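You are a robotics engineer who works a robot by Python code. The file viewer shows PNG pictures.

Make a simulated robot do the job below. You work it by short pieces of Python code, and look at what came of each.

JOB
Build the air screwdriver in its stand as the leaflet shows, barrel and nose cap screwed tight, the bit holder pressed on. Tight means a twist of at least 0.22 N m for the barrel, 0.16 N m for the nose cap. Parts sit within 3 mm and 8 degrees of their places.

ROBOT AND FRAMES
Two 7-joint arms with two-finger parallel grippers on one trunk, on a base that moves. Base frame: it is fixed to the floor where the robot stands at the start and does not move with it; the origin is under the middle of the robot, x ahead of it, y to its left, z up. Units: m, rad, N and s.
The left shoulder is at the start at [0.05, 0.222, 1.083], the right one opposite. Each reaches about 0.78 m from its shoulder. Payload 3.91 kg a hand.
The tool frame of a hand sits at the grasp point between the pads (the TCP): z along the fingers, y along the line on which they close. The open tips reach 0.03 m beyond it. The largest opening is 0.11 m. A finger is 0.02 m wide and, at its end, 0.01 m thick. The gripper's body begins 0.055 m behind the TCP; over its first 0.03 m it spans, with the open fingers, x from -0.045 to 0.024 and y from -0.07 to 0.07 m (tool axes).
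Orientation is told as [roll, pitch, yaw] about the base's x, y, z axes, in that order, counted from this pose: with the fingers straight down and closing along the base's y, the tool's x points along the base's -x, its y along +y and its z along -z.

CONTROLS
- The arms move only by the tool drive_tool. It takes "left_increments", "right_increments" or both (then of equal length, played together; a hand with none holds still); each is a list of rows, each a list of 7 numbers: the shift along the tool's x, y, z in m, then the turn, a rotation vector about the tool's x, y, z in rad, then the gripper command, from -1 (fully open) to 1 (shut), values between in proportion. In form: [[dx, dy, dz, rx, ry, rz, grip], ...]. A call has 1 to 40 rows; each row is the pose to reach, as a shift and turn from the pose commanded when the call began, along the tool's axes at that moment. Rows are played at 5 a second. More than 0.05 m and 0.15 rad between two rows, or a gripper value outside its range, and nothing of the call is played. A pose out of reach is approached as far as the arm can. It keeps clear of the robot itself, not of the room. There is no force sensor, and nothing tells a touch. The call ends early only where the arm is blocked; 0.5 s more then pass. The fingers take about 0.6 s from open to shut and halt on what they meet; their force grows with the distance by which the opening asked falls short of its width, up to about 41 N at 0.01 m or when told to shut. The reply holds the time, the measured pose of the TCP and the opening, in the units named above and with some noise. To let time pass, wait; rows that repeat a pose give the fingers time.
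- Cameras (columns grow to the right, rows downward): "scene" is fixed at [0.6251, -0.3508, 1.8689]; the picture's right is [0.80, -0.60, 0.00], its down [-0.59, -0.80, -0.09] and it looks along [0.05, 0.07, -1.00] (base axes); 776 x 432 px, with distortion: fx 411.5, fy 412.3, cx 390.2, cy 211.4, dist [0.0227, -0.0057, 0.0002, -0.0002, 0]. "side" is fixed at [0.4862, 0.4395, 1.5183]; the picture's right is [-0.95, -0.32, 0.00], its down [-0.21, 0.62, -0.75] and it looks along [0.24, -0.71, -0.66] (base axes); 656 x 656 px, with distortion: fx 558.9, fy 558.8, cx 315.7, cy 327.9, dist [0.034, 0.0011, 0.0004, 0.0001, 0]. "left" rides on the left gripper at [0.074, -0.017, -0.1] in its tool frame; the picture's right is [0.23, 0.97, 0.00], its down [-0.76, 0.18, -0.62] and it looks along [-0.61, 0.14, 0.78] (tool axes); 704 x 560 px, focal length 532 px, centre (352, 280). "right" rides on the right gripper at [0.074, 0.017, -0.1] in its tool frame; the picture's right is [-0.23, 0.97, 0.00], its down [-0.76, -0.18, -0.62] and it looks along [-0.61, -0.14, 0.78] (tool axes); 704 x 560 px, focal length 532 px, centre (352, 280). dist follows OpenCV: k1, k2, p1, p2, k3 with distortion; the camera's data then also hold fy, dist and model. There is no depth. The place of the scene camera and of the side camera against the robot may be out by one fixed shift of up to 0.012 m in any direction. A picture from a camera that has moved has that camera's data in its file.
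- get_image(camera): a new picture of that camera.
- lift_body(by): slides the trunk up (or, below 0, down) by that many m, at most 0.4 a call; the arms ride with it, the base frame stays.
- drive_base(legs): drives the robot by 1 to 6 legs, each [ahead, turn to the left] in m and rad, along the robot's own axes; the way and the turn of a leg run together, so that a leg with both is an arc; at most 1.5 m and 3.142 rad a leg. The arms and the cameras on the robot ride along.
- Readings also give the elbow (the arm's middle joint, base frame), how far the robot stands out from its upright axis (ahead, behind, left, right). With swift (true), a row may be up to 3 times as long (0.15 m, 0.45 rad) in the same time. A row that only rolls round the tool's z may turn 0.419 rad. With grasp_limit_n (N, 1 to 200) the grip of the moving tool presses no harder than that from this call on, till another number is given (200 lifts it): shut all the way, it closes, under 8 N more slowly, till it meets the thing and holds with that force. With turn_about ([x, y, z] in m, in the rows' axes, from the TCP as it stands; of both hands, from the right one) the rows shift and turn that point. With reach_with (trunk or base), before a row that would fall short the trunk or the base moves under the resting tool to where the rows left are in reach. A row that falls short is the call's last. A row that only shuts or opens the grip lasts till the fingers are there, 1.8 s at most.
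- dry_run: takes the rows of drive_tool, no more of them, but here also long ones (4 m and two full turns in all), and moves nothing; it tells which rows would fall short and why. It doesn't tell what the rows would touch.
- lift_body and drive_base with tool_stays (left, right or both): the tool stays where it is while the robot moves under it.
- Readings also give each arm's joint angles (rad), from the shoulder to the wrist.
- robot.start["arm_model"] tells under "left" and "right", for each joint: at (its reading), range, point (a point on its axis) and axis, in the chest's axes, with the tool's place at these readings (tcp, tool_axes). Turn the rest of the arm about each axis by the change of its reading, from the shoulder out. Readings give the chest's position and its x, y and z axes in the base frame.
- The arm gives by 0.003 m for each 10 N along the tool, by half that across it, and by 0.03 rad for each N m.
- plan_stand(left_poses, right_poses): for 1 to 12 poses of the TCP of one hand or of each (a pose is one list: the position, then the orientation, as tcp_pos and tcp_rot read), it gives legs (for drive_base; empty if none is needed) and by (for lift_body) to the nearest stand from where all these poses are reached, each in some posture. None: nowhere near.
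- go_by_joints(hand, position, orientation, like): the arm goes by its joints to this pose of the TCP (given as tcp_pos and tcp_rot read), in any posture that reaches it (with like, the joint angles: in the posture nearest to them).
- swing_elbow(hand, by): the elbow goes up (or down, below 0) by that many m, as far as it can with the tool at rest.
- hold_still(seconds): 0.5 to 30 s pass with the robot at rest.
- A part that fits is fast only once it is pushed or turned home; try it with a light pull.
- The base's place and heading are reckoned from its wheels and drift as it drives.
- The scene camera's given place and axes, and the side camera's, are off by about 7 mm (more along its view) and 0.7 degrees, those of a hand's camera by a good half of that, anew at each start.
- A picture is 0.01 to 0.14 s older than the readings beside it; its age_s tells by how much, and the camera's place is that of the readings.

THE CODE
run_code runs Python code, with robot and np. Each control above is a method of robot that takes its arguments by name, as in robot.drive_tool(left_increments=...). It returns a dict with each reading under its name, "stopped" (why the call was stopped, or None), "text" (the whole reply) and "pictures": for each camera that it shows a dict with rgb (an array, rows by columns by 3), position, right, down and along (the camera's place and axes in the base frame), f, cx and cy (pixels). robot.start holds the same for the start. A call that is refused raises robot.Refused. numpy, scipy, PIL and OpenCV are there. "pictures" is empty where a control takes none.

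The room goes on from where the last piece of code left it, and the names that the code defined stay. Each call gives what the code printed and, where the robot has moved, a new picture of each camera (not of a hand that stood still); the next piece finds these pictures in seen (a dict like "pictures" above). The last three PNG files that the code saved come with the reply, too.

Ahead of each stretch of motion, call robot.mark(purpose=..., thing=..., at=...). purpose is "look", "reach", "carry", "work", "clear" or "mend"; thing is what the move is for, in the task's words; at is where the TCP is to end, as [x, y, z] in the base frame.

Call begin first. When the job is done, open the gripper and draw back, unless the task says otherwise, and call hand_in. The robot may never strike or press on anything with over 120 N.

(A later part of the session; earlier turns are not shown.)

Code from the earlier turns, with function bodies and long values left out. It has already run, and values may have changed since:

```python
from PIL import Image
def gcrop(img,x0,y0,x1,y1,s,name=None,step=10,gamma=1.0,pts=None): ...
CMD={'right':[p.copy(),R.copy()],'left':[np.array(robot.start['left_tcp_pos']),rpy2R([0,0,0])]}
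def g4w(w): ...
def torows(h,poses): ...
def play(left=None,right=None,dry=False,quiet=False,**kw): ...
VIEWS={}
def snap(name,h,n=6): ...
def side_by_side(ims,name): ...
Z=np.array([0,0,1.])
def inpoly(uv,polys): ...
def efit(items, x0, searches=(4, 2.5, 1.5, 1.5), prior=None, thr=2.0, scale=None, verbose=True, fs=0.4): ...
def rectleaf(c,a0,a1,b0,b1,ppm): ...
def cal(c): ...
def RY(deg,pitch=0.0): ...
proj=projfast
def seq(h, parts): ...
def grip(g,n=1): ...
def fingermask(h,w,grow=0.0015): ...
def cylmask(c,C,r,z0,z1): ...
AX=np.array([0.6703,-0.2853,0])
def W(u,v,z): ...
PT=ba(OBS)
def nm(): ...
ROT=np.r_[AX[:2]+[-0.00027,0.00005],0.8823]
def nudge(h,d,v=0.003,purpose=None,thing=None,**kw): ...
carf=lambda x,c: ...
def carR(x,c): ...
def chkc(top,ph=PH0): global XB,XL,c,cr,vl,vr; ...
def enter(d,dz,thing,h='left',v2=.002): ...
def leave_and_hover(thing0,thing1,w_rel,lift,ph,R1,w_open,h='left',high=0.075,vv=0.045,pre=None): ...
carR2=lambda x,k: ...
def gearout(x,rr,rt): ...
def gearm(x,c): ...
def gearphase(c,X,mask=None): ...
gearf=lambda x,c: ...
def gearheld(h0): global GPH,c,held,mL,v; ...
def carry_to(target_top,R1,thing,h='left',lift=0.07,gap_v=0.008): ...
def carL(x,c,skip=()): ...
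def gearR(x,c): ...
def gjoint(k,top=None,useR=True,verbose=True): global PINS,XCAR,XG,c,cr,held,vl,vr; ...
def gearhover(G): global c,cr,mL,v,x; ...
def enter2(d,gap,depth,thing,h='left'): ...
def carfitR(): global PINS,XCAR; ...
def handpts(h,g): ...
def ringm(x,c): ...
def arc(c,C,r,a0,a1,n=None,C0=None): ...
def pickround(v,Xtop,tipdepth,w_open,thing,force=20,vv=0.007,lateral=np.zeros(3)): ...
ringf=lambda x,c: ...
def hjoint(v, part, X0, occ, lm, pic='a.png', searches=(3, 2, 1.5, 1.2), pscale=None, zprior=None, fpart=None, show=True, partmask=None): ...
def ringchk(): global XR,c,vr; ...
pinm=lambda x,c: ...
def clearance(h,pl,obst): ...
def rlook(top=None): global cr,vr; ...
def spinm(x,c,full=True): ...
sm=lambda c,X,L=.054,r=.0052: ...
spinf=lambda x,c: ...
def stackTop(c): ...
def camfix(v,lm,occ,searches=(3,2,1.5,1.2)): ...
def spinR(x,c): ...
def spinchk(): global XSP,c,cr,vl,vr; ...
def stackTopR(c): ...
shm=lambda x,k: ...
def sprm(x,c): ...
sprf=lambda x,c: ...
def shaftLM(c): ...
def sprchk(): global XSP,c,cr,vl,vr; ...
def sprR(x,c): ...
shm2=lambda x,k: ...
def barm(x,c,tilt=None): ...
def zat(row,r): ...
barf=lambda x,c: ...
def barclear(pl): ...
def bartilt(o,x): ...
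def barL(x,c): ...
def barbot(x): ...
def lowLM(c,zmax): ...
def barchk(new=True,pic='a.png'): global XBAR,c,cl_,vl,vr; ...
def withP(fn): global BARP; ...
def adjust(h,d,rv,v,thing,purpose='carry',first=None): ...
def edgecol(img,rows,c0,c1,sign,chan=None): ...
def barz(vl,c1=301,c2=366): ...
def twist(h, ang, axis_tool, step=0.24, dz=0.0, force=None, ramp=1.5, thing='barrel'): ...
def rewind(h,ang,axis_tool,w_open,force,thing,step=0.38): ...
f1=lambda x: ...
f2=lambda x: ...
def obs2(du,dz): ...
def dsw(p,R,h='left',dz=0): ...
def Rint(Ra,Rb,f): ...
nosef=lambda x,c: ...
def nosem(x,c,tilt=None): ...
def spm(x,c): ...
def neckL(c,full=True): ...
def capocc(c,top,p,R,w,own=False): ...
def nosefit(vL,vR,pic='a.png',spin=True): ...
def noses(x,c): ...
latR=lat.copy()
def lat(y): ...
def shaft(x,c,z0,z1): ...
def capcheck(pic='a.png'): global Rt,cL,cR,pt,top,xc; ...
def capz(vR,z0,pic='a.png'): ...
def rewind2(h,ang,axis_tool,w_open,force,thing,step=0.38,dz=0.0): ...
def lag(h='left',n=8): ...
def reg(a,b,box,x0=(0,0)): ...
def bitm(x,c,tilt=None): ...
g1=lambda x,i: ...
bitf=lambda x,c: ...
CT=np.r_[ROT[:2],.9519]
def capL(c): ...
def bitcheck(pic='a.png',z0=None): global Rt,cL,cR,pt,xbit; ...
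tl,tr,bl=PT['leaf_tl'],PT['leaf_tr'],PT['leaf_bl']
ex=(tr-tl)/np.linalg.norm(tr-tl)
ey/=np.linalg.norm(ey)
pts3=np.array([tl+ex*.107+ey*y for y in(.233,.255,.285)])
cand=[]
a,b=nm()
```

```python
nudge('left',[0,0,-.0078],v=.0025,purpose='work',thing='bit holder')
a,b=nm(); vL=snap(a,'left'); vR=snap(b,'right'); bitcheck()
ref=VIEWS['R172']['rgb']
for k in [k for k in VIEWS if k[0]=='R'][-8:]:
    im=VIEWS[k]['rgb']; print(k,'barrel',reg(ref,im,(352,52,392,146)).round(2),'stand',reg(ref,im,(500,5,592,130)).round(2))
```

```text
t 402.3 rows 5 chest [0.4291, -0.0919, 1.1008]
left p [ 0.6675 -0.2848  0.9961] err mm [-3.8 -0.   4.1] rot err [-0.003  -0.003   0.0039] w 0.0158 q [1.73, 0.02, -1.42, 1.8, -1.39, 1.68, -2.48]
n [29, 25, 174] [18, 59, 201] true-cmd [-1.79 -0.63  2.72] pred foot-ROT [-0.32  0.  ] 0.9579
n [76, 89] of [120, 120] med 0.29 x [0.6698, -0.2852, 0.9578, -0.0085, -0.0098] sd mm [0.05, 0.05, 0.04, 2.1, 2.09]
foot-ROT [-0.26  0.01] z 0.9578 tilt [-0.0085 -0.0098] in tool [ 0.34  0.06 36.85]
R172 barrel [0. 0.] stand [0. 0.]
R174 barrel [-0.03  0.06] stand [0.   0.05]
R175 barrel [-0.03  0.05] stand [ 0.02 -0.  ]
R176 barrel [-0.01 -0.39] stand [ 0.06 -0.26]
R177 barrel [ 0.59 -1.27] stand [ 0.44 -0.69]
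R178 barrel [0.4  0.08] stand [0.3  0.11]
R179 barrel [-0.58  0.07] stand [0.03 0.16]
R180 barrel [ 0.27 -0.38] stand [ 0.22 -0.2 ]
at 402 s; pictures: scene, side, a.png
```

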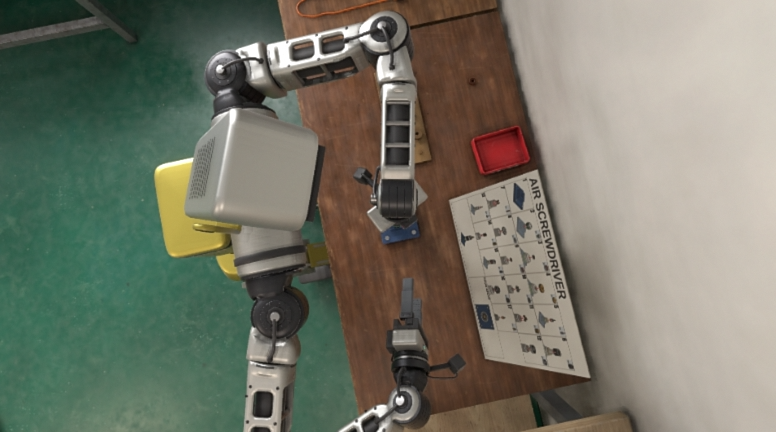

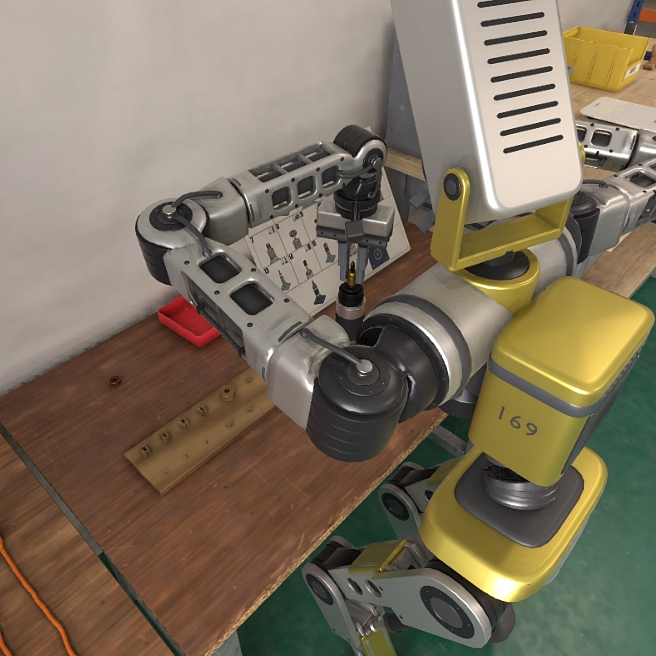

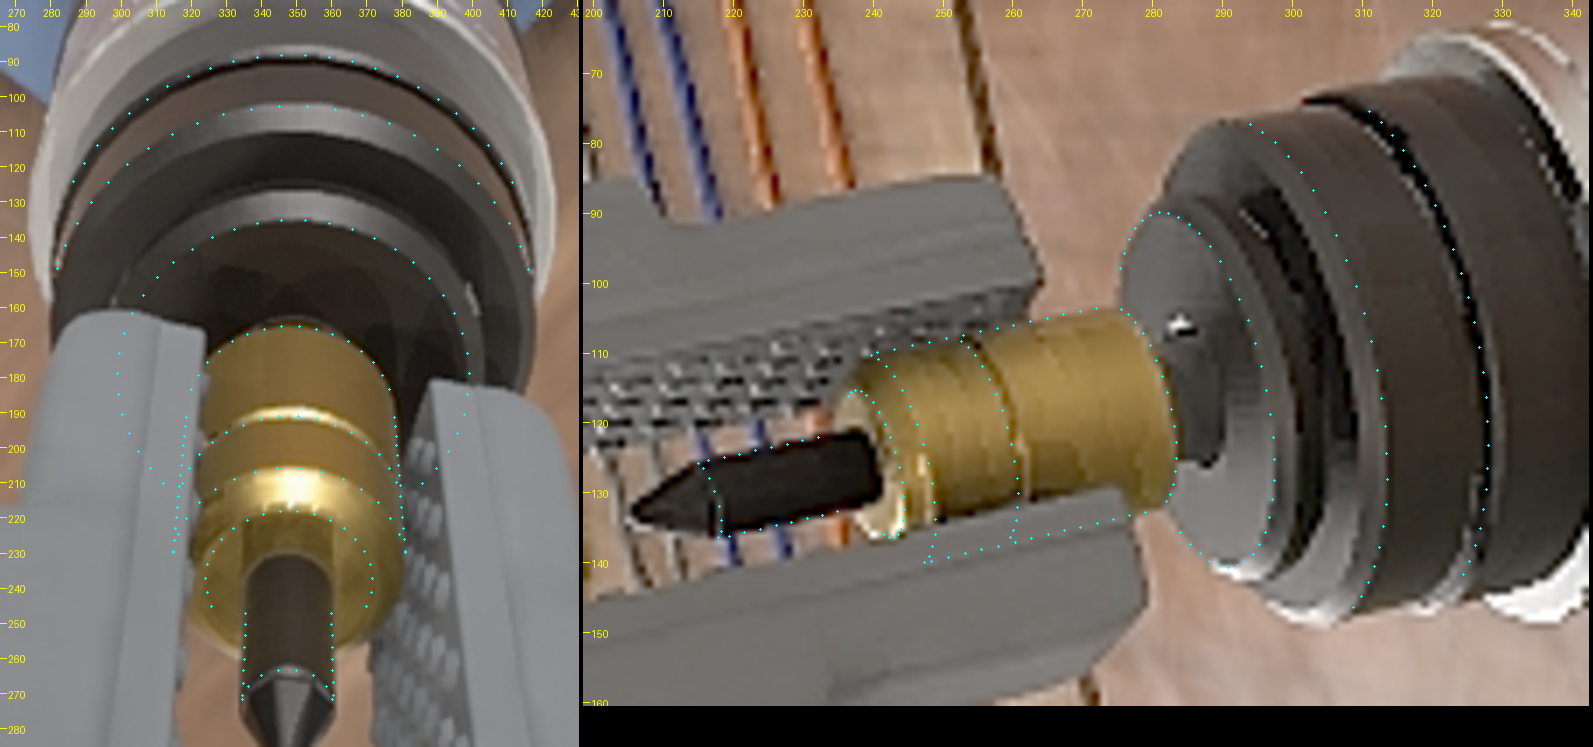

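```python
p0,R0=CMD['left']; pe=W(.765,.215,1.075)
pl=seq('left',[grip(g4w(.05),2),dict(wps=[(p0+Z*.065,None,g4w(.07)),(pe,RY(-35),g4w(.095))],v=[.02,.04],blend=.02)])
ob={'cap':(AX,.022,.9525),'brass':(AX,.009,.982),'bit':(AX,.0035,1.003)}
print(len(pl),clearance('left',pl[2:],ob),min(dsw(p,R) for p,R,_ in pl))
r=robot.dry_run(left_increments=[[float(y) for y in r] for r in torows('left',pl)]); print(r['text']); assert 'every row' in r['text']
robot.mark(purpose='clear',thing='bit holder',at=pe.tolist()); play(left=pl)
vR=snap(nm()[1],'right')
cR,LR=camfix(vR,capL,lambda c:[cylmask(c,CT,.0095,.952,1.005)])
xf=efit([(cR,lambda x,c:bitf(np.r_[ROT[:2]+latR*x[0],x[1],0,0],c),None)],[0.0003,.9578],searches=(3,2,1.5,1.2),thr=.5)
im=vR['rgb']; print('barrel',reg(ref,im,(352,52,392,146)).round(2),'cap',reg(ref,im,(292,90,335,138)).round(2),'stand',reg(ref,im,(500,5,592,130)).round(2))
a_=Image.fromarray(im[0:190,180:600]).rotate(-101,expand=True,resample=Image.BICUBIC); a_=a_.resize((a_.width*2,a_.height*2),Image.BICUBIC)
side_by_side([a_,Image.fromarray(rectleaf(cal(VIEWS['L13']),88,128,228,298,12))],'a.png')
```

```text
12 {'cap': (0.0147, 0), 'brass': (0.0158, 0), 'bit': (0.0213, 0), 'leaflet': (0.1976, 0)} 0.3441974604747703
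every row is in reach
t 405.8 rows 12 chest [0.4292, -0.0904, 1.1043]
left p [ 0.7814 -0.1285  1.0763] err mm [-2.8  0.   1.3] rot err [0.0035 0.002  0.0023] w 0.0951 q [1.94, 0.66, -1.4, 2.02, -1.12, 1.79, -2.32]
n [118] of [120] med 0.25 x [0.0005, 0.9578] sd mm [0.04, 0.05]
barrel [ 0.01 -0.04] cap [0.01 0.07] stand [-0.03 -0.  ]
at 406 s; pictures: scene, left, side, a.png
```

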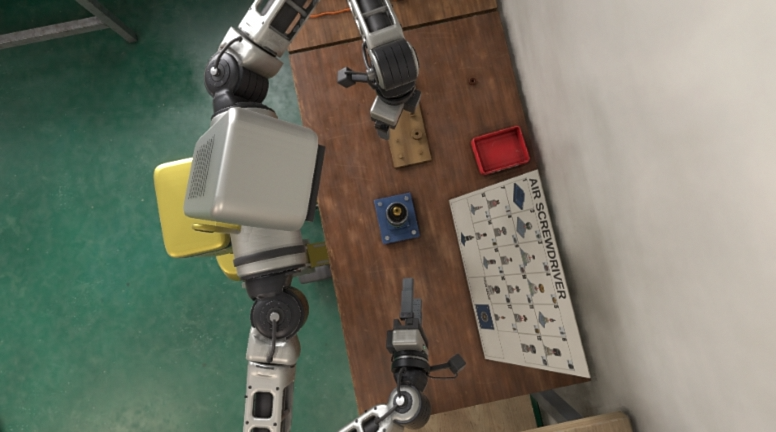

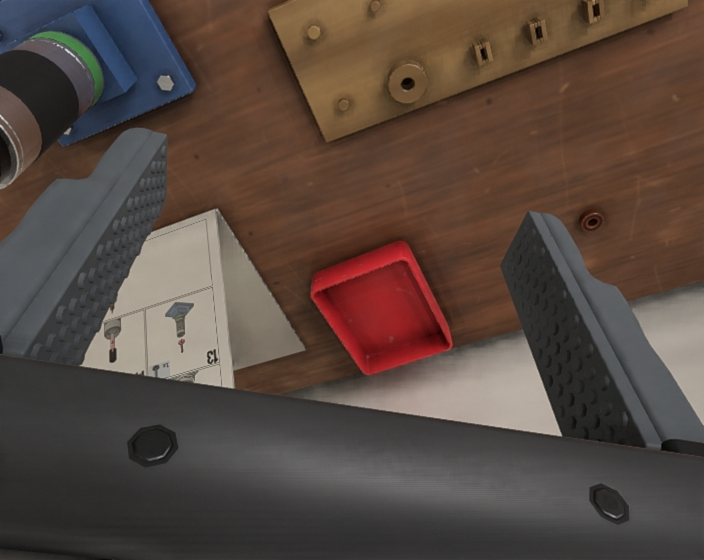

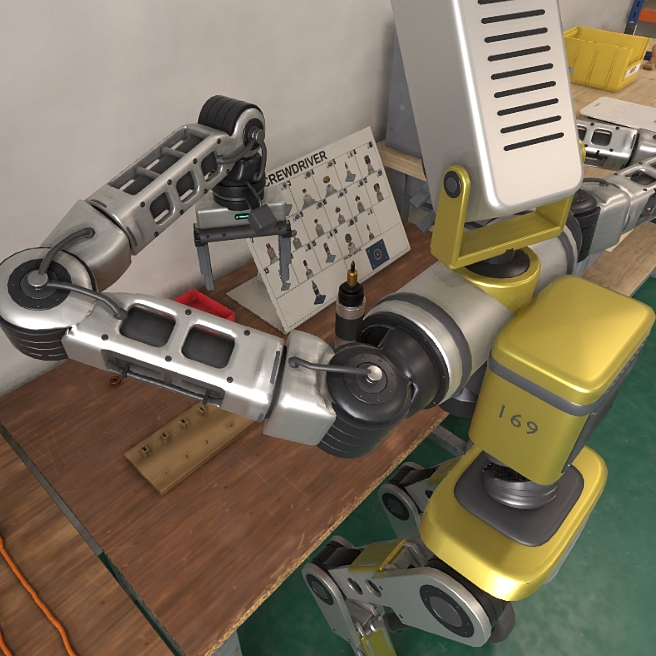

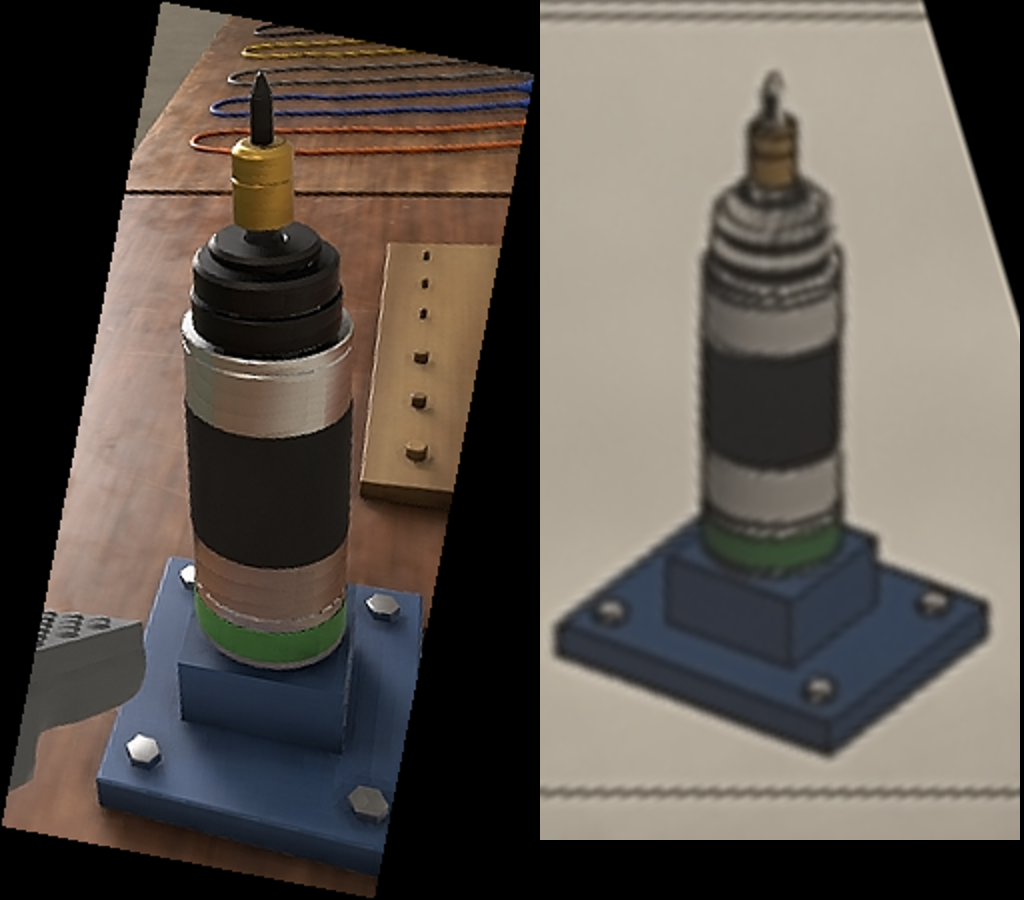

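```python
s0=robot.start['pictures']['scene']['rgb']; s1=seen['scene']['rgb']
for n,box in dict(tray=(468,122,535,178),bush=(463,72,483,92),leaflet=(480,175,590,370),stand=(372,228,424,248),board=(400,150,436,172)).items(): print(n,reg(s0,s1,box).round(2))
side_by_side([gcrop(s0,280,0,610,432,2,step=0),gcrop(s1,280,0,610,432,2,step=0)],'a.png')
```

```text
tray [-0.02  0.04]
bush [-0.02 -0.21]
leaflet [ 0.02 -0.02]
stand [ 0.02 -0.08]
board [ 0.07 -0.16]
at 406 s; pictures: a.png
```

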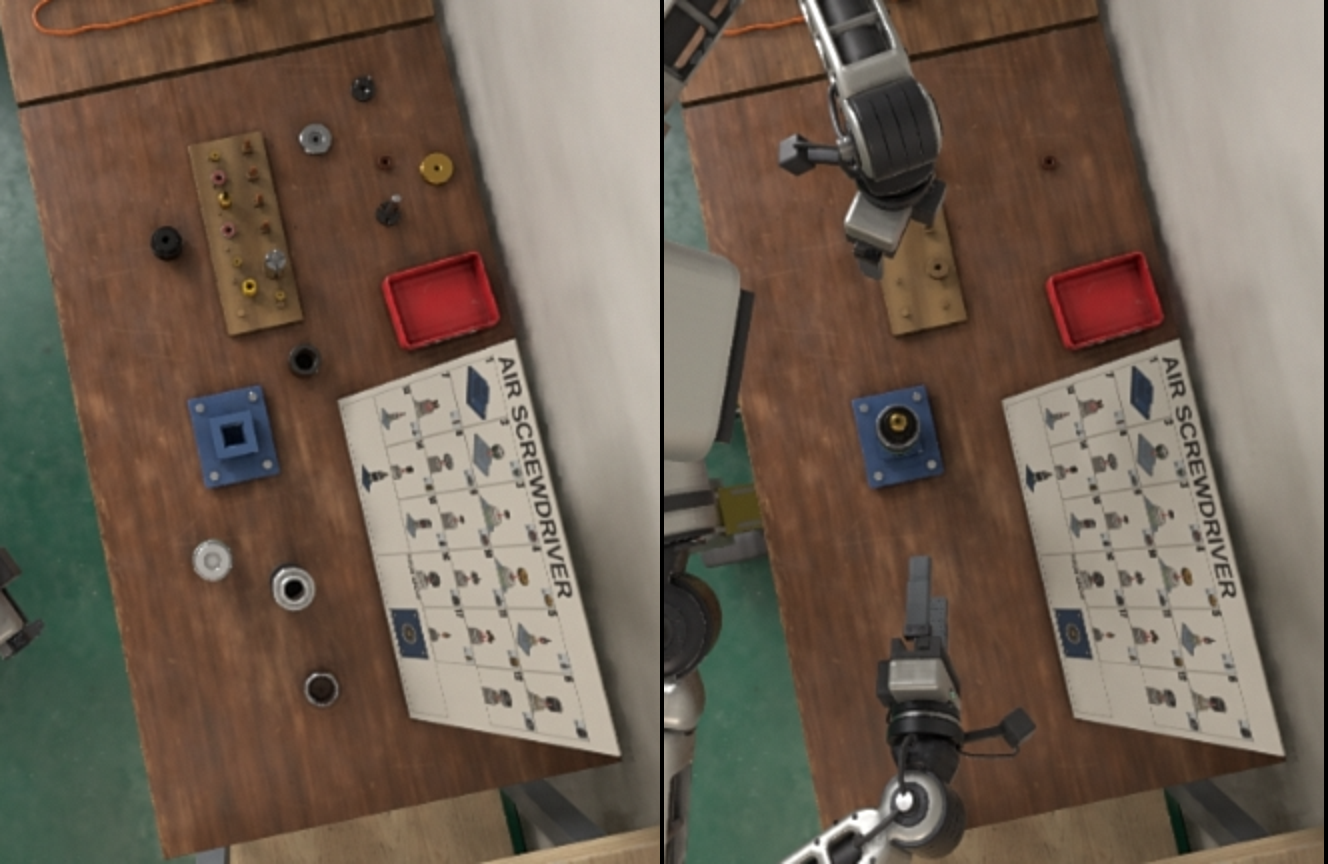

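Request:
hand_in()

```text
Handed in.
```

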